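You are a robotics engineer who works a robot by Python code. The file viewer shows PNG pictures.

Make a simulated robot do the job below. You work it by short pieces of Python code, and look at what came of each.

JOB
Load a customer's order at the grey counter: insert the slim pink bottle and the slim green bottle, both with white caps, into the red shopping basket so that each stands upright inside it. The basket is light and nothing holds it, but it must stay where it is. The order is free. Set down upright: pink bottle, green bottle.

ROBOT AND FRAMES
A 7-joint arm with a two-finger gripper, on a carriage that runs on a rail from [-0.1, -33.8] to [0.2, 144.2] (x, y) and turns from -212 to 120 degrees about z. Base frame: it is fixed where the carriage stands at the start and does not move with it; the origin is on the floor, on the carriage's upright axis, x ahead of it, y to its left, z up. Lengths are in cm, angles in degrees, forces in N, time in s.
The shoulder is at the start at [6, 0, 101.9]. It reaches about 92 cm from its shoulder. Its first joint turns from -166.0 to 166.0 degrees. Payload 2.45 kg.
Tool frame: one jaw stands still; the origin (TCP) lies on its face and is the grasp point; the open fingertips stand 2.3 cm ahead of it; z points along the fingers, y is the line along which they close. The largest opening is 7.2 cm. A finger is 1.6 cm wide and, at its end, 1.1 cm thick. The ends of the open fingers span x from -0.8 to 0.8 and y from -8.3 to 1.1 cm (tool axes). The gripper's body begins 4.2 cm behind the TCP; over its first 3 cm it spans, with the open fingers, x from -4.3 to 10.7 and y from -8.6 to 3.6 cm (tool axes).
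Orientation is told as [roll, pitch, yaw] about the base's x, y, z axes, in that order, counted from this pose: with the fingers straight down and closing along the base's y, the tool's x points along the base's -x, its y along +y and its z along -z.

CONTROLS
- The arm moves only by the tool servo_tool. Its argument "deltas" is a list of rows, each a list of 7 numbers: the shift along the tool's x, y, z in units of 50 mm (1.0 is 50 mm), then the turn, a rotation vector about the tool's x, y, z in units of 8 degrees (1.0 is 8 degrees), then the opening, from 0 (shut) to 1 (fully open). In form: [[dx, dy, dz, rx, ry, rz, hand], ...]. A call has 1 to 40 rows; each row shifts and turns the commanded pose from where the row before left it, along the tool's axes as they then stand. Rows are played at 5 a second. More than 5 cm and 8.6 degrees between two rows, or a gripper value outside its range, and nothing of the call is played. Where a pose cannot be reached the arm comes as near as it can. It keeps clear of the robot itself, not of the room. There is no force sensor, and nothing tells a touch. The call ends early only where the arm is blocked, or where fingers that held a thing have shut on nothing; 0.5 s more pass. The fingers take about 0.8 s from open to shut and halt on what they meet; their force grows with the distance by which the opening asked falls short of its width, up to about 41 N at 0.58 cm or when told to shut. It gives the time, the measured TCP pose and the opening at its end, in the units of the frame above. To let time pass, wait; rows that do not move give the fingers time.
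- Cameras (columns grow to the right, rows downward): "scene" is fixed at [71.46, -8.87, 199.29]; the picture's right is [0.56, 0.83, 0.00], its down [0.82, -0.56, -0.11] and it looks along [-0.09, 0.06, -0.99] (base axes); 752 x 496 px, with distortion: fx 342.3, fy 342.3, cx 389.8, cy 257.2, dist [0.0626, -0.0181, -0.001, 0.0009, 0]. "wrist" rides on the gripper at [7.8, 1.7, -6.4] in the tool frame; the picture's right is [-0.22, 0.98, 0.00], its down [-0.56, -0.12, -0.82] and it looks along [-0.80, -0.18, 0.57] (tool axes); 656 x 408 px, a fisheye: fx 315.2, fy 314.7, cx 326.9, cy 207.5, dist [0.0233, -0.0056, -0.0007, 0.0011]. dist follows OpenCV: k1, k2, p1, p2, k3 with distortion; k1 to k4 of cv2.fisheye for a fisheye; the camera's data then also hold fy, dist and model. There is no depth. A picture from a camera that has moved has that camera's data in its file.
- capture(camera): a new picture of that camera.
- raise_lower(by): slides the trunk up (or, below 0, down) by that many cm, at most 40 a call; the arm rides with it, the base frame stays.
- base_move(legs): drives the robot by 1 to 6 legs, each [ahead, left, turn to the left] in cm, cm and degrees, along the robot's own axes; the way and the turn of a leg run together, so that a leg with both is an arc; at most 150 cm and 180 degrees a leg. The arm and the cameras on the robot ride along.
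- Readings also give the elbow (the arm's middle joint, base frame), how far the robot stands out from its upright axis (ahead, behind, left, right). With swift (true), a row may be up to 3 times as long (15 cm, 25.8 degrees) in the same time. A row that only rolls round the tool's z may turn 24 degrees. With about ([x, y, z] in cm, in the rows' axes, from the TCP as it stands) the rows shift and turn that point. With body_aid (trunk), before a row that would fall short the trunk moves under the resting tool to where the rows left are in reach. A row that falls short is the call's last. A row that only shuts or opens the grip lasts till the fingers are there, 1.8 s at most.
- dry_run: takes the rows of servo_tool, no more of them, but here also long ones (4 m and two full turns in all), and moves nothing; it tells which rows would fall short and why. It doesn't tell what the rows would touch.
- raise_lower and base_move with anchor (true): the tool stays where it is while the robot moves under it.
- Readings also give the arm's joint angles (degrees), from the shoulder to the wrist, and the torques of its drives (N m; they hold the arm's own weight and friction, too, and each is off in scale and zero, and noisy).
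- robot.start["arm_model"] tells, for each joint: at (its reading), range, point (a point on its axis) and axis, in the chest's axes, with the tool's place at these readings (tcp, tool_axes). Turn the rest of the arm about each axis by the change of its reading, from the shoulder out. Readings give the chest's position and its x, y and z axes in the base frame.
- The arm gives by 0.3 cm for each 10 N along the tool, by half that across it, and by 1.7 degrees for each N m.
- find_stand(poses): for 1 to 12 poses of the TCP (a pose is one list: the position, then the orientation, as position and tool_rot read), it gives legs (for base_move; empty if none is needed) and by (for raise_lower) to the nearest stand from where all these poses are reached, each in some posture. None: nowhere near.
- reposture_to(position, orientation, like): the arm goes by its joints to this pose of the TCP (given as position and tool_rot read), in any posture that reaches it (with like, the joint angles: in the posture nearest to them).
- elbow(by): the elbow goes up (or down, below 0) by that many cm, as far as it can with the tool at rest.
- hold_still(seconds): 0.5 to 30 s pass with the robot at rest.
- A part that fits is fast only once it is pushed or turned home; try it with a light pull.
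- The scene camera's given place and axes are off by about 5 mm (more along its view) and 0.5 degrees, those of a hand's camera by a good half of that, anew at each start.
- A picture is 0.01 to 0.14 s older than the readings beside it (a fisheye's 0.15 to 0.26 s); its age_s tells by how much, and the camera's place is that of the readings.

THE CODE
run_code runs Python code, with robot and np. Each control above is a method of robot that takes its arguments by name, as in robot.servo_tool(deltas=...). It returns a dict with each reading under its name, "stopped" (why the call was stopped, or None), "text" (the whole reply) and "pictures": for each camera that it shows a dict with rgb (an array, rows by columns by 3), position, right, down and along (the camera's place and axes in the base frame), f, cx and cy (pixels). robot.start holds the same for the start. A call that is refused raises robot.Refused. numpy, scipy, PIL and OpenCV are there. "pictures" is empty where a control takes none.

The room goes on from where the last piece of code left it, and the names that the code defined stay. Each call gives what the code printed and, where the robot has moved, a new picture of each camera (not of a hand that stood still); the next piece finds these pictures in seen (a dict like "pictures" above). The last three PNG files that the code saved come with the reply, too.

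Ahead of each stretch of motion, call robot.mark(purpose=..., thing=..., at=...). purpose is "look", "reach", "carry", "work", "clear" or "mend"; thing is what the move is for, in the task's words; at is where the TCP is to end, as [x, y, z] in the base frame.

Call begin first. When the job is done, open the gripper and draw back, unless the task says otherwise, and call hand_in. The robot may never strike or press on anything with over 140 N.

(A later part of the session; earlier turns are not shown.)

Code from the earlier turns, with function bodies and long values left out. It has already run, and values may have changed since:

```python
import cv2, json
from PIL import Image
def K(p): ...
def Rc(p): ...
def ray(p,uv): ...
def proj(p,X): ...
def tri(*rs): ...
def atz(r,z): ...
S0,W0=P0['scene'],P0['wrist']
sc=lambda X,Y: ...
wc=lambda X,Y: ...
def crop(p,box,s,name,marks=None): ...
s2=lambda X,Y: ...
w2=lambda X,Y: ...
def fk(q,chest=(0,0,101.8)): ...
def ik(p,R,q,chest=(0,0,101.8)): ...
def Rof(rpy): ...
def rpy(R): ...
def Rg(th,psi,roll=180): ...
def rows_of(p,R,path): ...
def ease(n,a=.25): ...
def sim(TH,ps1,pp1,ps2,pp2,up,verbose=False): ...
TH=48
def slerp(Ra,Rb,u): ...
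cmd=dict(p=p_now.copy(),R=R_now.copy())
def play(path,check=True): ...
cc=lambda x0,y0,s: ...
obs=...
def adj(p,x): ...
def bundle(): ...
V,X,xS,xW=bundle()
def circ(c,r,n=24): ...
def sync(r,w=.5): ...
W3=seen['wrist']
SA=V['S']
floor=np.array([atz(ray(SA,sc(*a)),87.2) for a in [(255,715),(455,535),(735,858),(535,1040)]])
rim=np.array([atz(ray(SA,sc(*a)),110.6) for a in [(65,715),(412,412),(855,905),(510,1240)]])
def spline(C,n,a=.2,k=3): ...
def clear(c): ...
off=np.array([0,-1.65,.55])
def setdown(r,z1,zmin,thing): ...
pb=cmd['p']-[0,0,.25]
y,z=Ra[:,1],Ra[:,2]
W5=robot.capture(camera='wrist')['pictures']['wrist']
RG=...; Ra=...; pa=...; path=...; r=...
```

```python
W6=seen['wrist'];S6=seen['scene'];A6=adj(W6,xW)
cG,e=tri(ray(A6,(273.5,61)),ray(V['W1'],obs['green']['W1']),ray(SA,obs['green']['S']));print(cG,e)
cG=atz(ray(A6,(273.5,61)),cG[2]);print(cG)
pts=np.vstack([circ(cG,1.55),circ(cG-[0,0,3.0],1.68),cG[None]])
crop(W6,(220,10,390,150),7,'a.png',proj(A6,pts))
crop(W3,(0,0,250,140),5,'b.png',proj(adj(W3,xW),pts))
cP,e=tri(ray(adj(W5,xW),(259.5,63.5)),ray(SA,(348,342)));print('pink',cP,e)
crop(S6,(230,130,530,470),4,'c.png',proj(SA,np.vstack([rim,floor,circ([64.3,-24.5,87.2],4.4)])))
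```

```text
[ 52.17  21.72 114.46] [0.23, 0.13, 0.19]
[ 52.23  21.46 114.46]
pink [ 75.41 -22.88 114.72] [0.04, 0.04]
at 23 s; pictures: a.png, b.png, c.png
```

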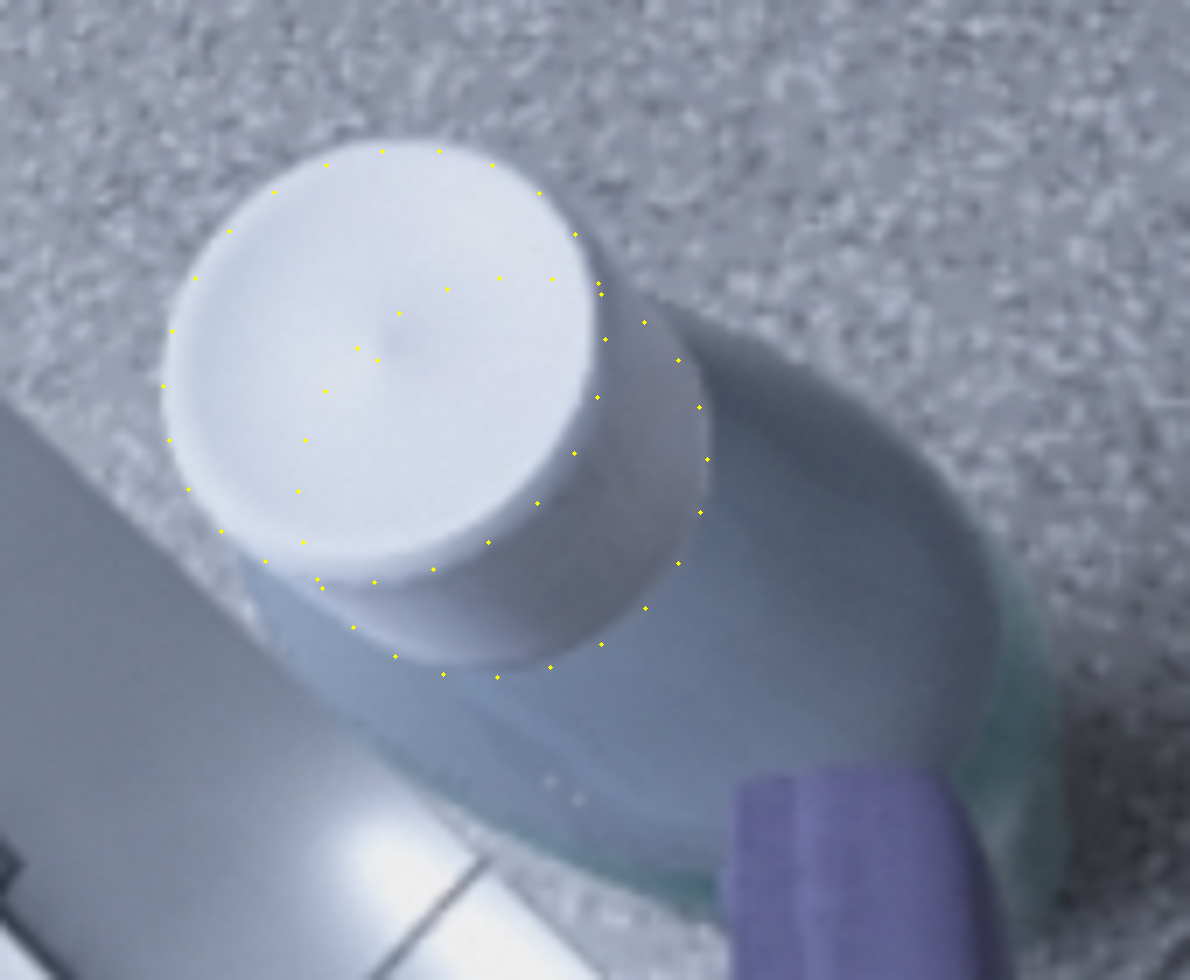

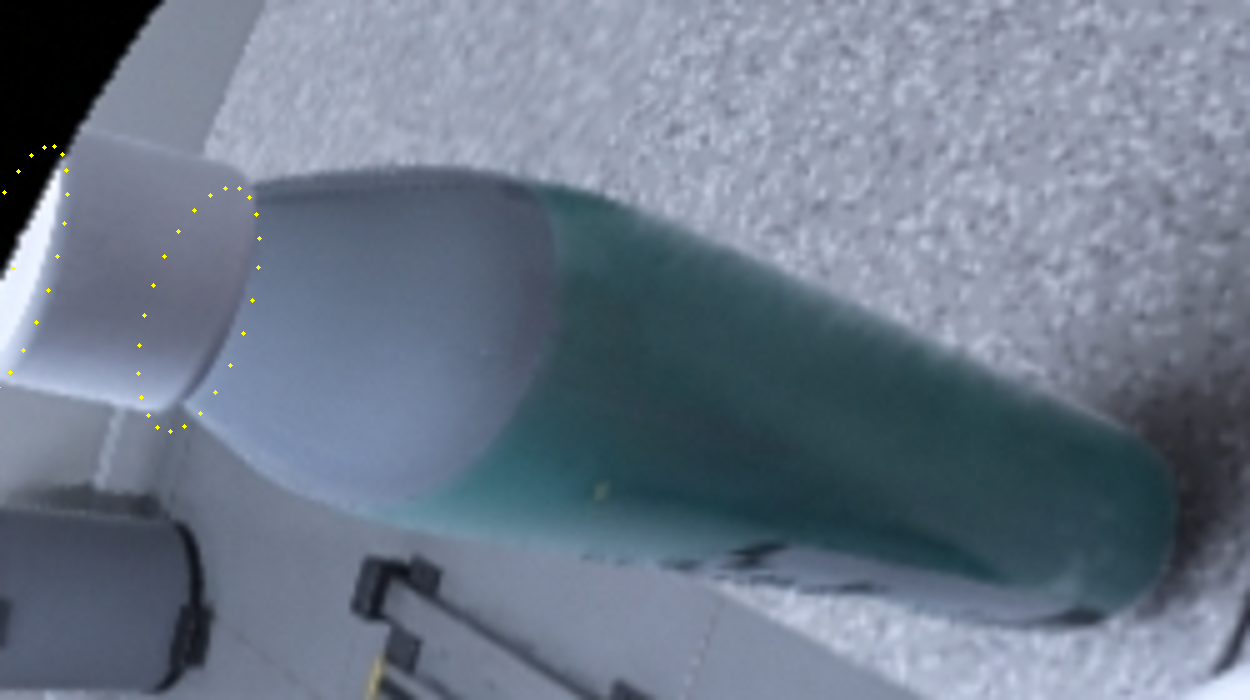

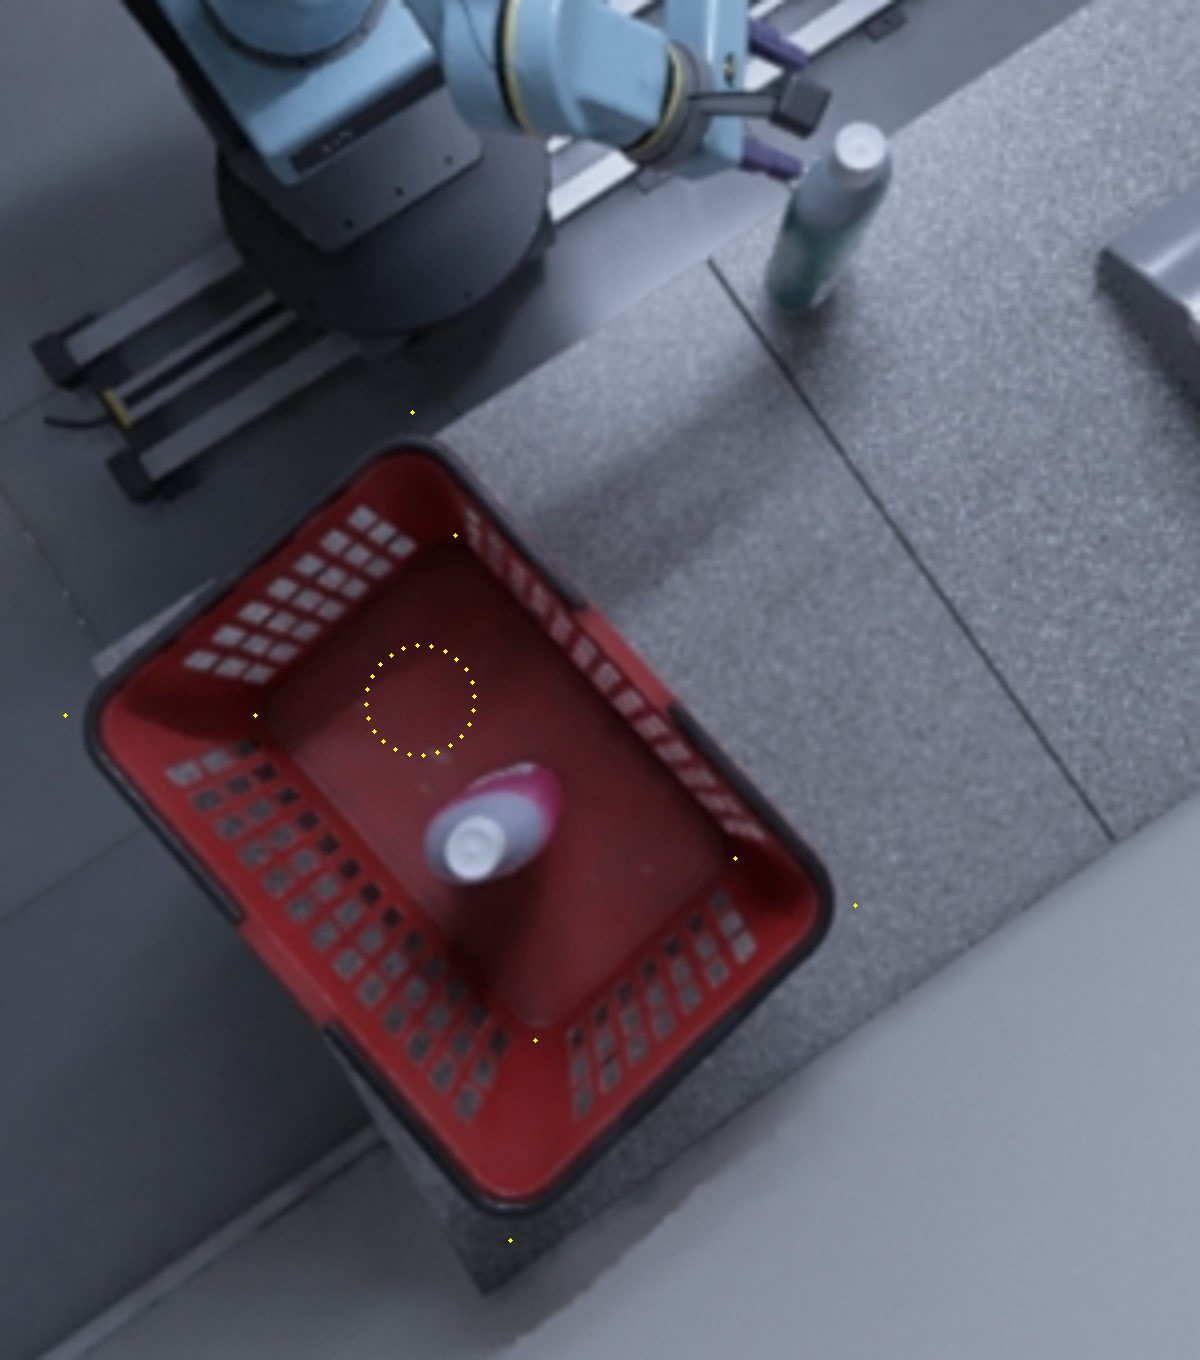

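```python
sync(r,.6)
capG=np.array([52.3,21.55,113.0])
gG=capG-.6*RG[:,2]+2.0*RG[:,1]
pa,Ra=cmd['p'].copy(),cmd['R'].copy()
path=[(pa+(gG-pa)*u,slerp(Ra,RG,u),.8) for u in ease(7,.35)]
robot.mark(purpose='reach',thing='green bottle',at=gG.tolist())
r=play(path)
```

```text
time: 24.9
position: [53.63, 19.9, 113.49]
tool_rot: [-0.1, 48.0, -126.7]
width: 5.8
joint angles: [-34.4, 12.5, -25.0, 113.4, 59.6, 43.0, 74.4]
joint torques: [0.24, -13.84, -1.13, -7.24, 0.56, 0.52, -0.03]
elbow: [16.98, 5.24, 140.73]
joints allow a turn about the tool's z of: [100.0, -360.0]
trunk travel left (down, up): [-50.2, 8.8]
robot x, y, heading: [-0.42, 0.26, -0.1]
stands out: [57.4, 22.8, 165.2, 54.9]
chest position: [-0.01, -0.0, 101.81]
chest axes: [[1.0, 0.0, 0.0001], [0.0, 1.0, 0.0001], [-0.0001, -0.0001, 1.0]]
stopped None | aim [ 53.63  19.99 113.4 ] [   0.   48. -127.]
at 25 s; pictures: scene, wrist
```

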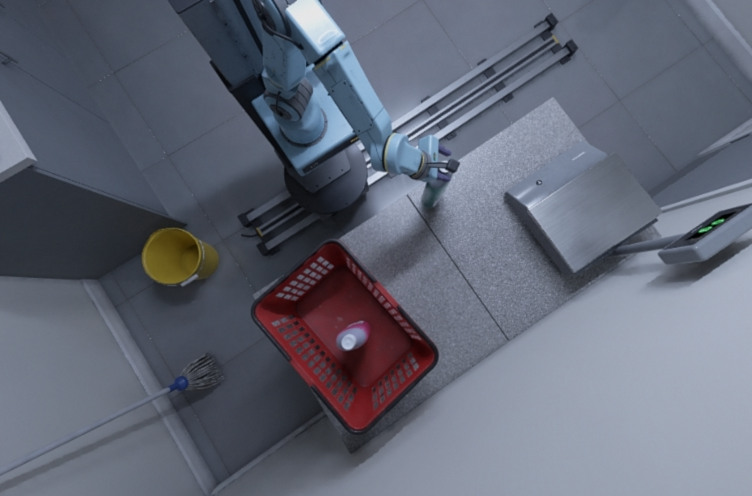

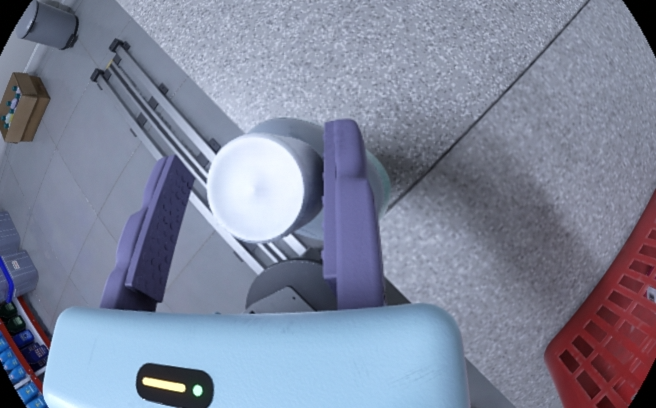

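```python
sync(r,.5)
g=cmd['p']-.3*cmd['R'][:,1]
robot.mark(purpose='reach',thing='green bottle',at=g.tolist())
r=play([(g,cmd['R'],.6),(g,cmd['R'],.48),(g,cmd['R'],0)])
rGraspG=r
cap0=cmd['p']+cmd['R']@off;print(cap0)
C=[[*cap0,53],[cap0[0],cap0[1],121,53],[52.5,17,133,44],[53,5,141.3,27],[56.5,-9,141.3,14],[61.5,-23,141.6,7],[64,-24.5,135,11],[64,-24.5,124,16],[64,-24.5,119,16],[64,-24.5,115,16]]
P=spline(C,34)
path=[(w[:3]-Rg(TH,w[3])@off,Rg(TH,w[3]),0) for w in P]
q=np.array(r['joint angles'])
for w,(p,R,h) in zip(P,path):
    q,e=ik(p,R,q);print(w,round(clear(w),1),q.round(),round(e,2))
print(robot.dry_run(deltas=rows_of(cmd['p'],cmd['R'],path))['text'])
```

```text
time: 26.1
position: [53.33, 20.3, 113.5]
tool_rot: [-0.3, 48.1, -127.1]
width: 3.32
joint angles: [-34.8, 12.1, -24.8, 113.8, 59.7, 42.6, 74.8]
joint torques: [-1.1, -13.71, -0.29, -7.09, 0.73, 0.62, 0.01]
elbow: [16.99, 5.73, 140.74]
joints allow a turn about the tool's z of: [100.0, -250.0]
trunk travel left (down, up): [-50.2, 8.8]
robot x, y, heading: [-0.42, 0.26, -0.1]
stands out: [57.1, 22.8, 165.2, 54.9]
chest position: [0.0, -0.0, 101.81]
chest axes: [[1.0, 0.0, 0.0], [0.0, 1.0, 0.0001], [0.0, -0.0001, 1.0]]
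stopped None | aim [ 53.39  20.12 113.45] [  -0.05   48.   -126.85]
[ 52.31  21.44 113.08]
[ 52.31  21.44 113.32  53.  ] 27.7 [-35.  12. -25. 113.  59.  43.  76.] 0.01
[ 52.31  21.43 114.03  52.98] 27.7 [-35.  11. -25. 113.  57.  43.  78.] 0.0
[ 52.32  21.39 115.22  52.89] 27.7 [-36.  11. -26. 111.  54.  44.  81.] 0.0
[ 52.32  21.26 116.88  52.64] 27.6 [-37.  10. -27. 110.  50.  45.  85.] 0.0
[ 52.33  20.99 119.01  52.11] 27.3 [-37.   8. -27. 107.  45.  47.  90.] 0.0
[ 52.35  20.48 121.58  51.14] 26.8 [-38.   7. -28. 104.  40.  49.  95.] 0.0
[ 52.39  19.61 124.55  49.51] 25.9 [-39.   5. -29. 101.  34.  51. 101.] 0.01
[ 52.44  18.38 127.54  47.27] 24.7 [-39.   4. -31.  97.  28.  54. 107.] 0.0
[ 52.51  16.8  130.37  44.55] 23.1 [-39.   3. -32.  93.  23.  58. 112.] 0.0
[ 52.59  14.88 132.98  41.45] 21.2 [-38.   2. -33.  89.  18.  61. 116.] 0.0
[ 52.7   12.64 135.31  38.07] 19.0 [-37.   1. -34.  86.  15.  64. 118.] 0.0
[ 52.87  10.1  137.3   34.48] 16.4 [-36.   1. -35.  82.  12.  68. 120.] 0.0
[ 53.15   7.29 138.89  30.82] 13.7 [-34.   2. -37.  79.  10.  71. 121.] 0.0
[ 53.56   4.29 140.03  27.24] 10.9 [-32.   2. -39.  76.  10.  74. 121.] 0.0
[ 54.12   1.19 140.75  23.87] 8.1 [-29.   4. -42.  74.  10.  76. 119.] 0.0
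[ 54.82  -1.95 141.13  20.79] 5.5 [-25.   6. -44.  71.  12.  79. 117.] 0.0
[ 55.62  -5.09 141.29  18.03] 3.8 [-21.   8. -46.  69.  15.  81. 114.] 0.0
[ 56.51  -8.2  141.34  15.58] 3.7 [-16.  11. -48.  66.  17.  84. 111.] 0.0
[ 57.47 -11.3  141.37  13.44] 3.8 [-11.  15. -48.  62.  20.  88. 108.] 0.0
[ 58.49 -14.37 141.36  11.59] 3.8 [ -5.  18. -49.  57.  23.  91. 106.] 0.0
[ 59.6  -17.41 141.19  10.05] 3.8 [  2.  22. -48.  52.  25.  95. 104.] 0.0
[ 60.82 -20.35 140.65   8.96] 4.1 [  8.  27. -48.  46.  28.  98. 103.] 0.0
[ 62.15 -22.82 139.1    8.86] 4.1 [ 12.  30. -47.  43.  31.  99. 101.] 0.0
[ 63.2  -23.99 136.31  10.1 ] 4.6 [ 13.  31. -45.  47.  33.  95.  98.] 0.0
[ 63.72 -24.33 133.14  11.73] 5.1 [ 12.  31. -44.  53.  35.  91.  94.] 0.0
[ 63.93 -24.46 129.91  13.23] 5.3 [ 11.  31. -43.  60.  38.  87.  90.] 0.0
[ 64.   -24.5  126.67  14.51] 5.4 [ 10.  30. -42.  66.  40.  83.  86.] 0.01
[ 64.   -24.5  123.57  15.41] 5.4 [ 10.  30. -41.  71.  43.  79.  82.] 0.0
[ 64.   -24.5  120.95  15.83] 5.4 [ 10.  31. -40.  75.  46.  76.  79.] 0.0
[ 64.   -24.5  118.81  15.96] 5.4 [ 10.  31. -39.  78.  48.  74.  77.] 0.0
[ 64.   -24.5  117.14  15.99] 5.4 [ 10.  32. -39.  81.  50.  72.  75.] 0.0
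[ 64.   -24.5  115.95  16.  ] 5.4 [ 10.  32. -38.  82.  51.  71.  73.] 0.0
[ 64.   -24.5  115.24  16.  ] 5.4 [ 10.  32. -38.  83.  52.  71.  72.] 0.01
[ 64.  -24.5 115.   16. ] 5.4 [ 10.  32. -38.  83.  52.  70.  72.] 0.0
every row is in reach
at 26 s; pictures: scene, wrist
```

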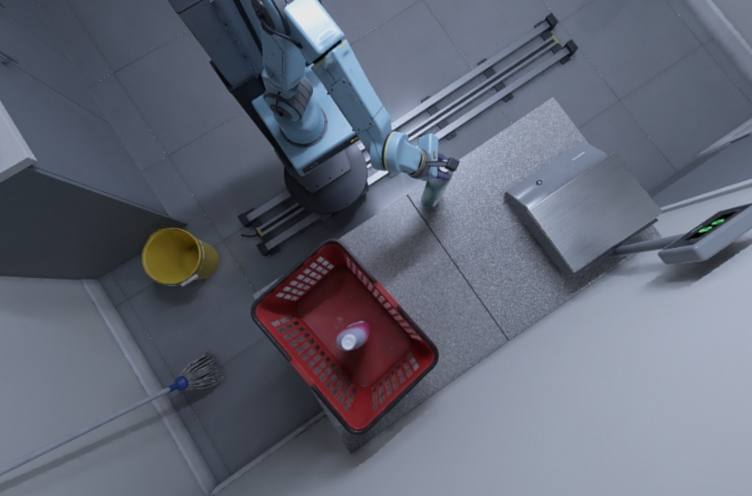

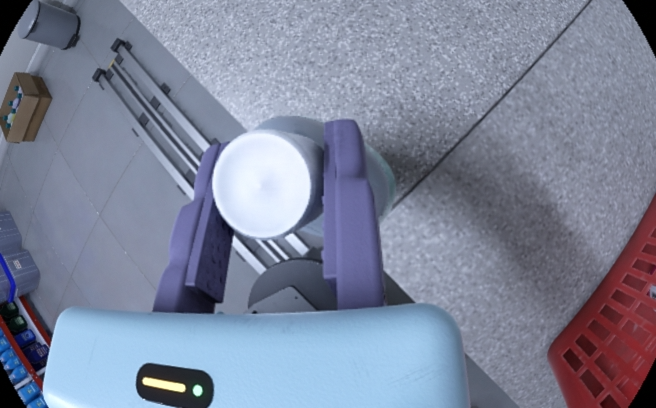

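```python
W7=seen['wrist']
crop(W7,(170,100,410,280),5,'a.png');crop(W3,(170,100,410,280),5,'b.png')
```

```text
at 26 s; pictures: a.png, b.png
```

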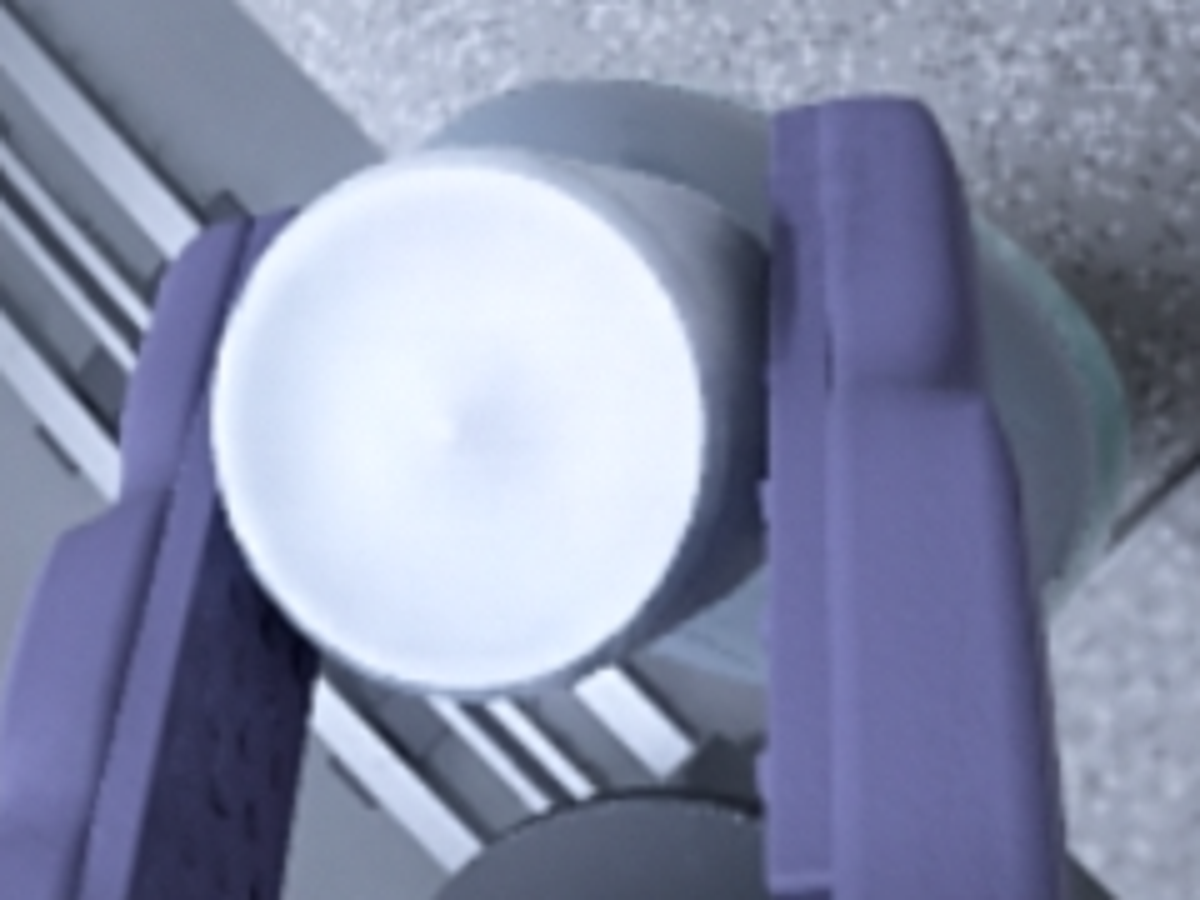

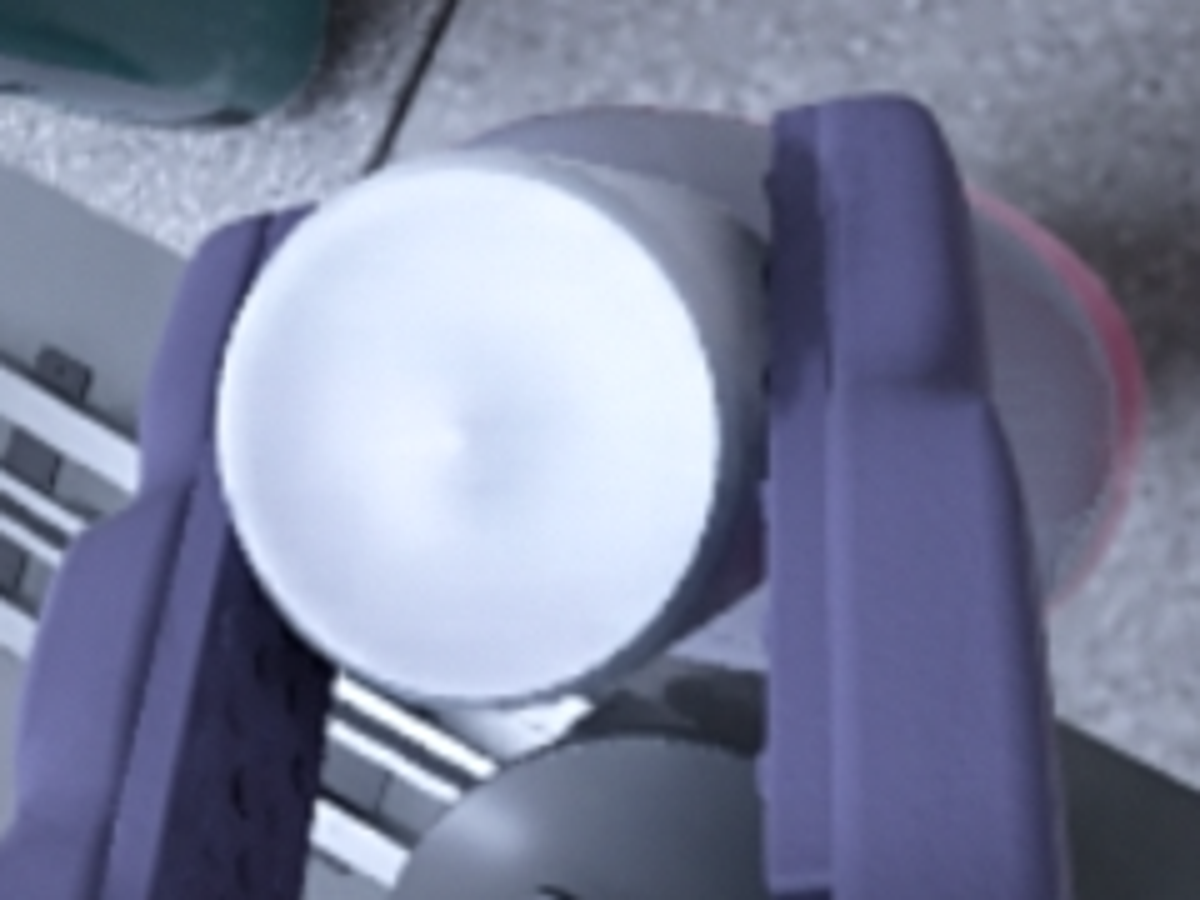

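```python
robot.mark(purpose='carry',thing='green bottle',at=path[-1][0].tolist())
r=play([(cmd['p'].copy(),cmd['R'].copy(),0)]+path,check=False)
```

```text
time: 33.6
position: [64.0, -26.18, 115.13]
tool_rot: [-0.3, 47.9, -164.5]
width: 3.32
joint angles: [9.9, 32.2, -37.4, 83.8, 52.6, 69.7, 72.2]
joint torques: [-0.22, -24.33, -3.49, -10.49, 1.77, 1.03, 0.06]
elbow: [29.6, -6.36, 134.54]
joints allow a turn about the tool's z of: [110.0, -330.0]
trunk travel left (down, up): [-50.2, 8.8]
robot x, y, heading: [-0.42, 0.26, -0.1]
stands out: [66.5, 22.8, 165.2, 54.9]
chest position: [-0.0, -0.01, 101.85]
chest axes: [[1.0, 0.0, -0.0004], [0.0, 1.0, 0.0002], [0.0004, -0.0002, 1.0]]
stopped None | aim [ 64.06 -26.2  115.37] [   0.   48. -164.]
at 34 s; pictures: scene, wrist
```

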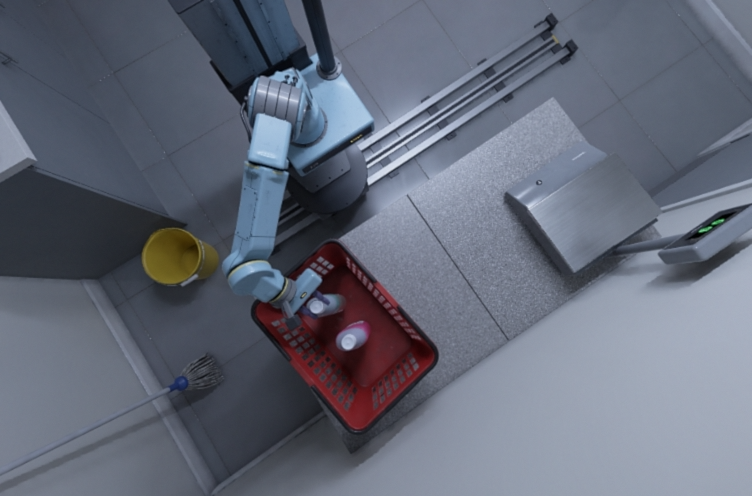

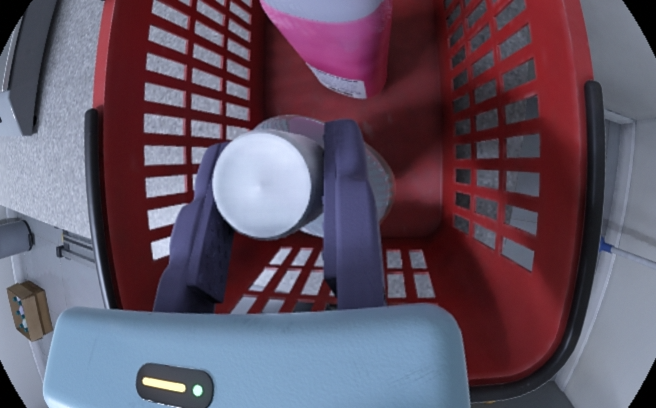

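```python
sync(r,.5)
r=setdown(r,113.7,113.4,'green bottle')
```

```text
time: 34.5
position: [64.12, -26.39, 113.85]
tool_rot: [-0.3, 47.9, -164.4]
width: 3.32
joint angles: [10.3, 32.8, -36.8, 84.9, 54.1, 68.8, 70.6]
joint torques: [0.09, -23.21, -3.0, -9.67, 1.66, 0.95, 0.02]
elbow: [29.73, -6.51, 134.24]
joints allow a turn about the tool's z of: [110.0, -330.0]
trunk travel left (down, up): [-50.2, 8.8]
robot x, y, heading: [-0.42, 0.26, -0.1]
stands out: [66.5, 22.8, 165.2, 54.8]
chest position: [-0.01, -0.01, 101.86]
chest axes: [[1.0, 0.0, -0.0003], [0.0, 1.0, 0.0001], [0.0003, -0.0001, 1.0]]
stopped None | aim [ 64.03 -26.19 113.7 ] [  -0.15   47.95 -164.25]
dT [ 0.31  1.12  0.49  0.82 -0.11 -0.08 -0.04]
time: 35.0
position: [64.02, -26.47, 113.85]
tool_rot: [-0.4, 48.1, -164.6]
width: 3.32
joint angles: [10.5, 32.8, -36.7, 85.1, 54.4, 68.7, 70.3]
joint torques: [-0.63, -19.12, -2.03, -6.44, 0.41, 0.7, 0.01]
elbow: [29.68, -6.55, 134.26]
joints allow a turn about the tool's z of: [110.0, -330.0]
trunk travel left (down, up): [-50.2, 8.8]
robot x, y, heading: [-0.42, 0.26, -0.1]
stands out: [66.4, 22.8, 165.2, 54.8]
chest position: [-0.05, -0.01, 101.88]
chest axes: [[1.0, -0.0001, 0.0002], [0.0001, 1.0, 0.0001], [-0.0002, -0.0001, 1.0]]
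stopped None | aim [ 64.03 -26.19 113.45] [  -0.15   47.95 -164.25]
dT [-0.41  5.21  1.46  4.05 -1.36 -0.33 -0.05]
at 35 s; pictures: scene, wrist
```

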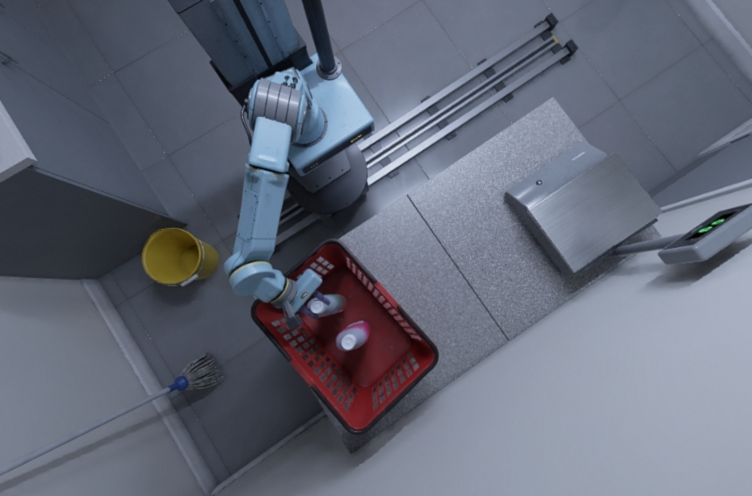

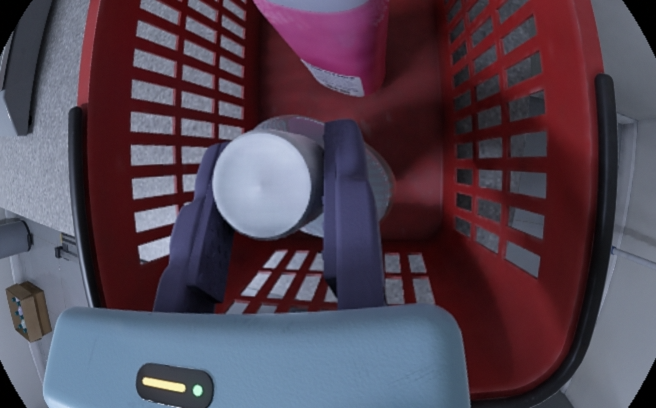

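```python
pa,Ra=cmd['p'].copy(),cmd['R'].copy()
y,z=Ra[:,1],Ra[:,2]
path=[(pa,Ra,.52),(pa+.1*y,Ra,.64),(pa+.5*y,Ra,.77)]+[(pa+(.7+.5*u)*y-17*u*z+np.array([0,0,3])*u*u,Ra,min(1,.88+u)) for u in ease(8,.35)]
robot.mark(purpose='clear',thing='green bottle',at=path[-1][0].tolist())
r=play(path)
SF=robot.capture(camera='scene')['pictures']['scene']
crop(SF,(235,220,455,450),5,'a.png',proj(SA,np.vstack([rim,floor])))
d=np.abs(cv2.GaussianBlur(SF['rgb'],(3,3),0).astype(int)-cv2.GaussianBlur(S0['rgb'],(3,3),0)).max(2)
Image.fromarray(np.clip(d*4,0,255).astype(np.uint8)).resize((1504,992)).save('b.png')
```

```text
time: 37.6
position: [52.04, -30.84, 127.66]
tool_rot: [0.0, 48.0, -164.2]
width: 7.19
joint angles: [17.9, 19.5, -40.0, 80.2, 34.4, 88.0, 71.6]
joint torques: [-0.25, -15.33, -2.06, -7.85, 0.99, 0.55, -0.06]
elbow: [20.85, -7.48, 139.16]
joints allow a turn about the tool's z of: [150.0, -260.0]
trunk travel left (down, up): [-50.2, 8.8]
robot x, y, heading: [-0.42, 0.26, -0.1]
stands out: [54.5, 22.8, 165.2, 54.9]
chest position: [-0.03, -0.0, 101.85]
chest axes: [[1.0, 0.0, 0.0], [0.0, 1.0, 0.0], [0.0, 0.0, 1.0]]
stopped None | aim [ 52.22 -30.81 127.83] [  -0.15   47.95 -164.25]
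at 38 s; pictures: scene, wrist, a.png, b.png
```

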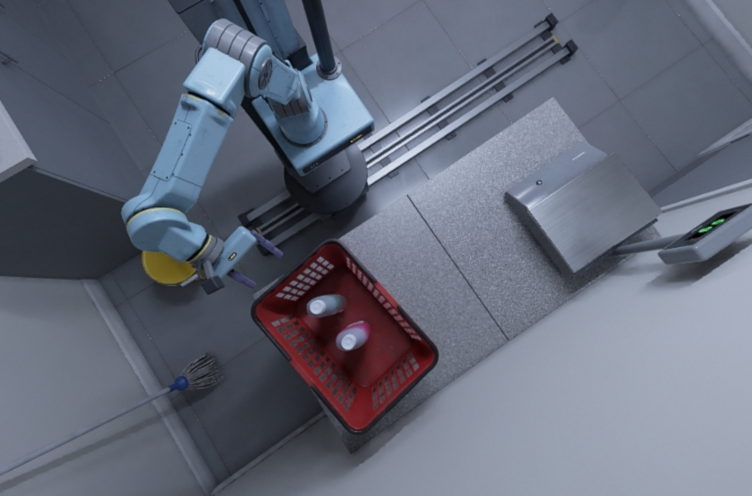

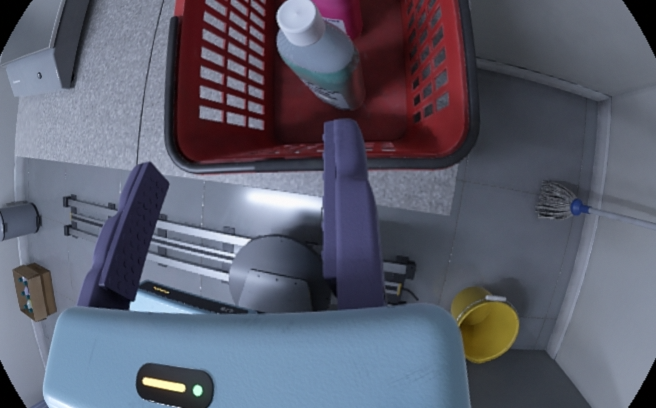

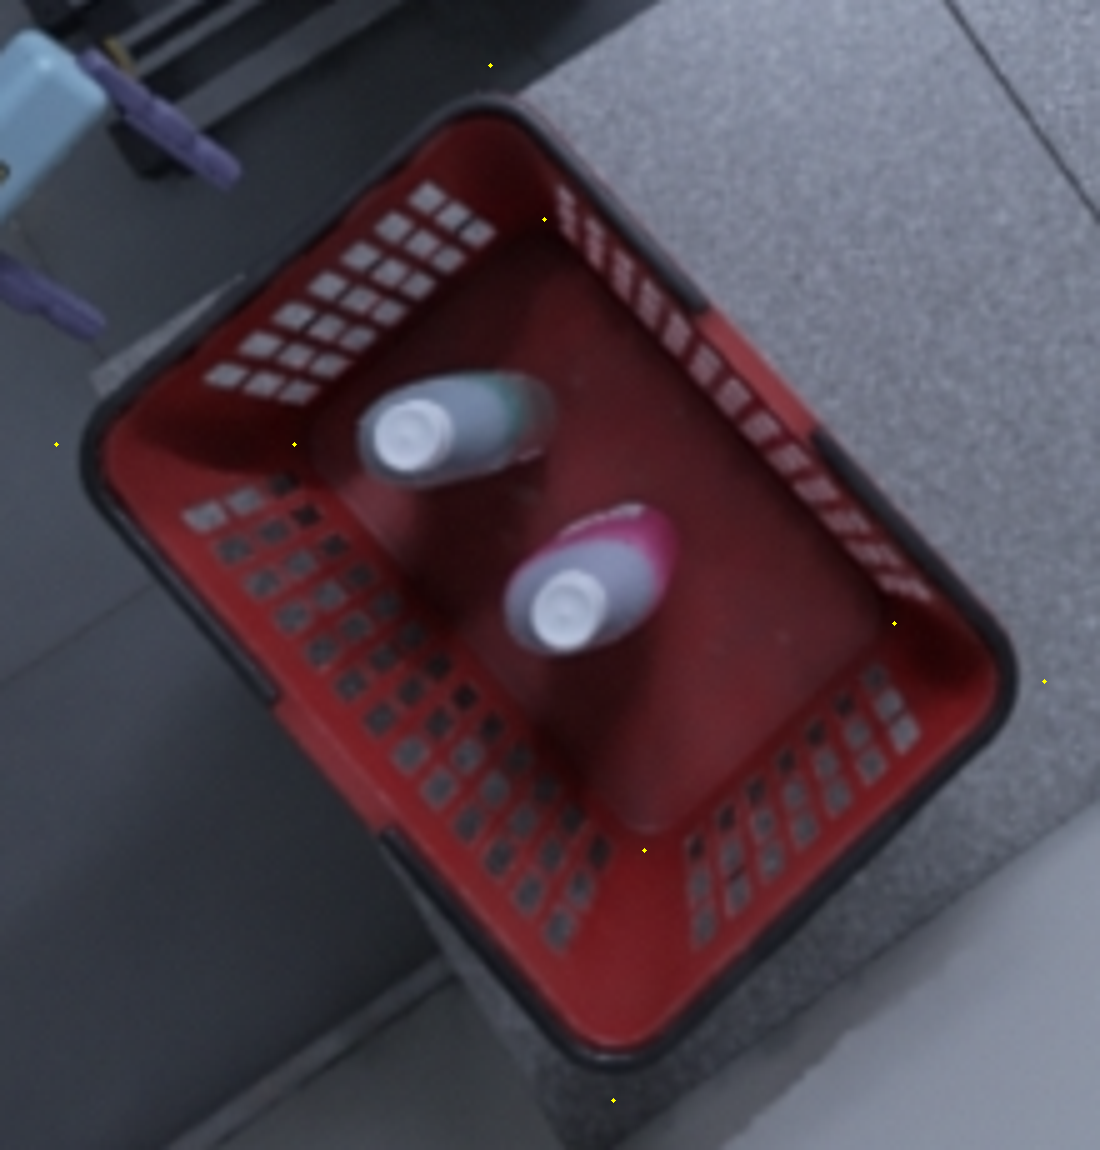

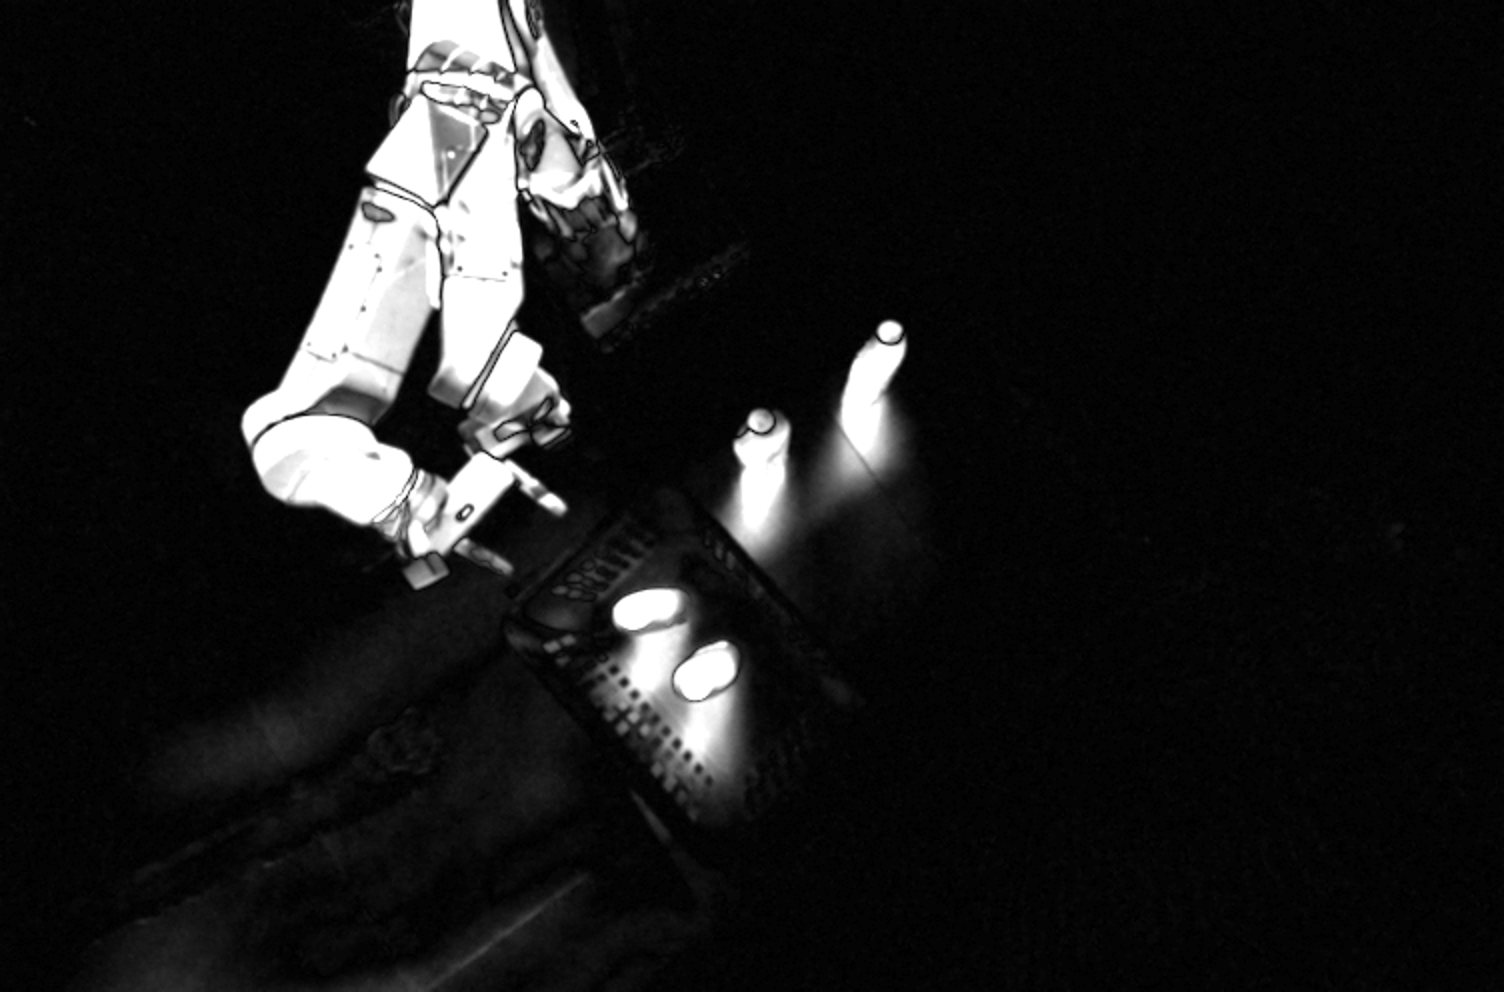

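Request:
hand_in()

```text
Handed in.
```

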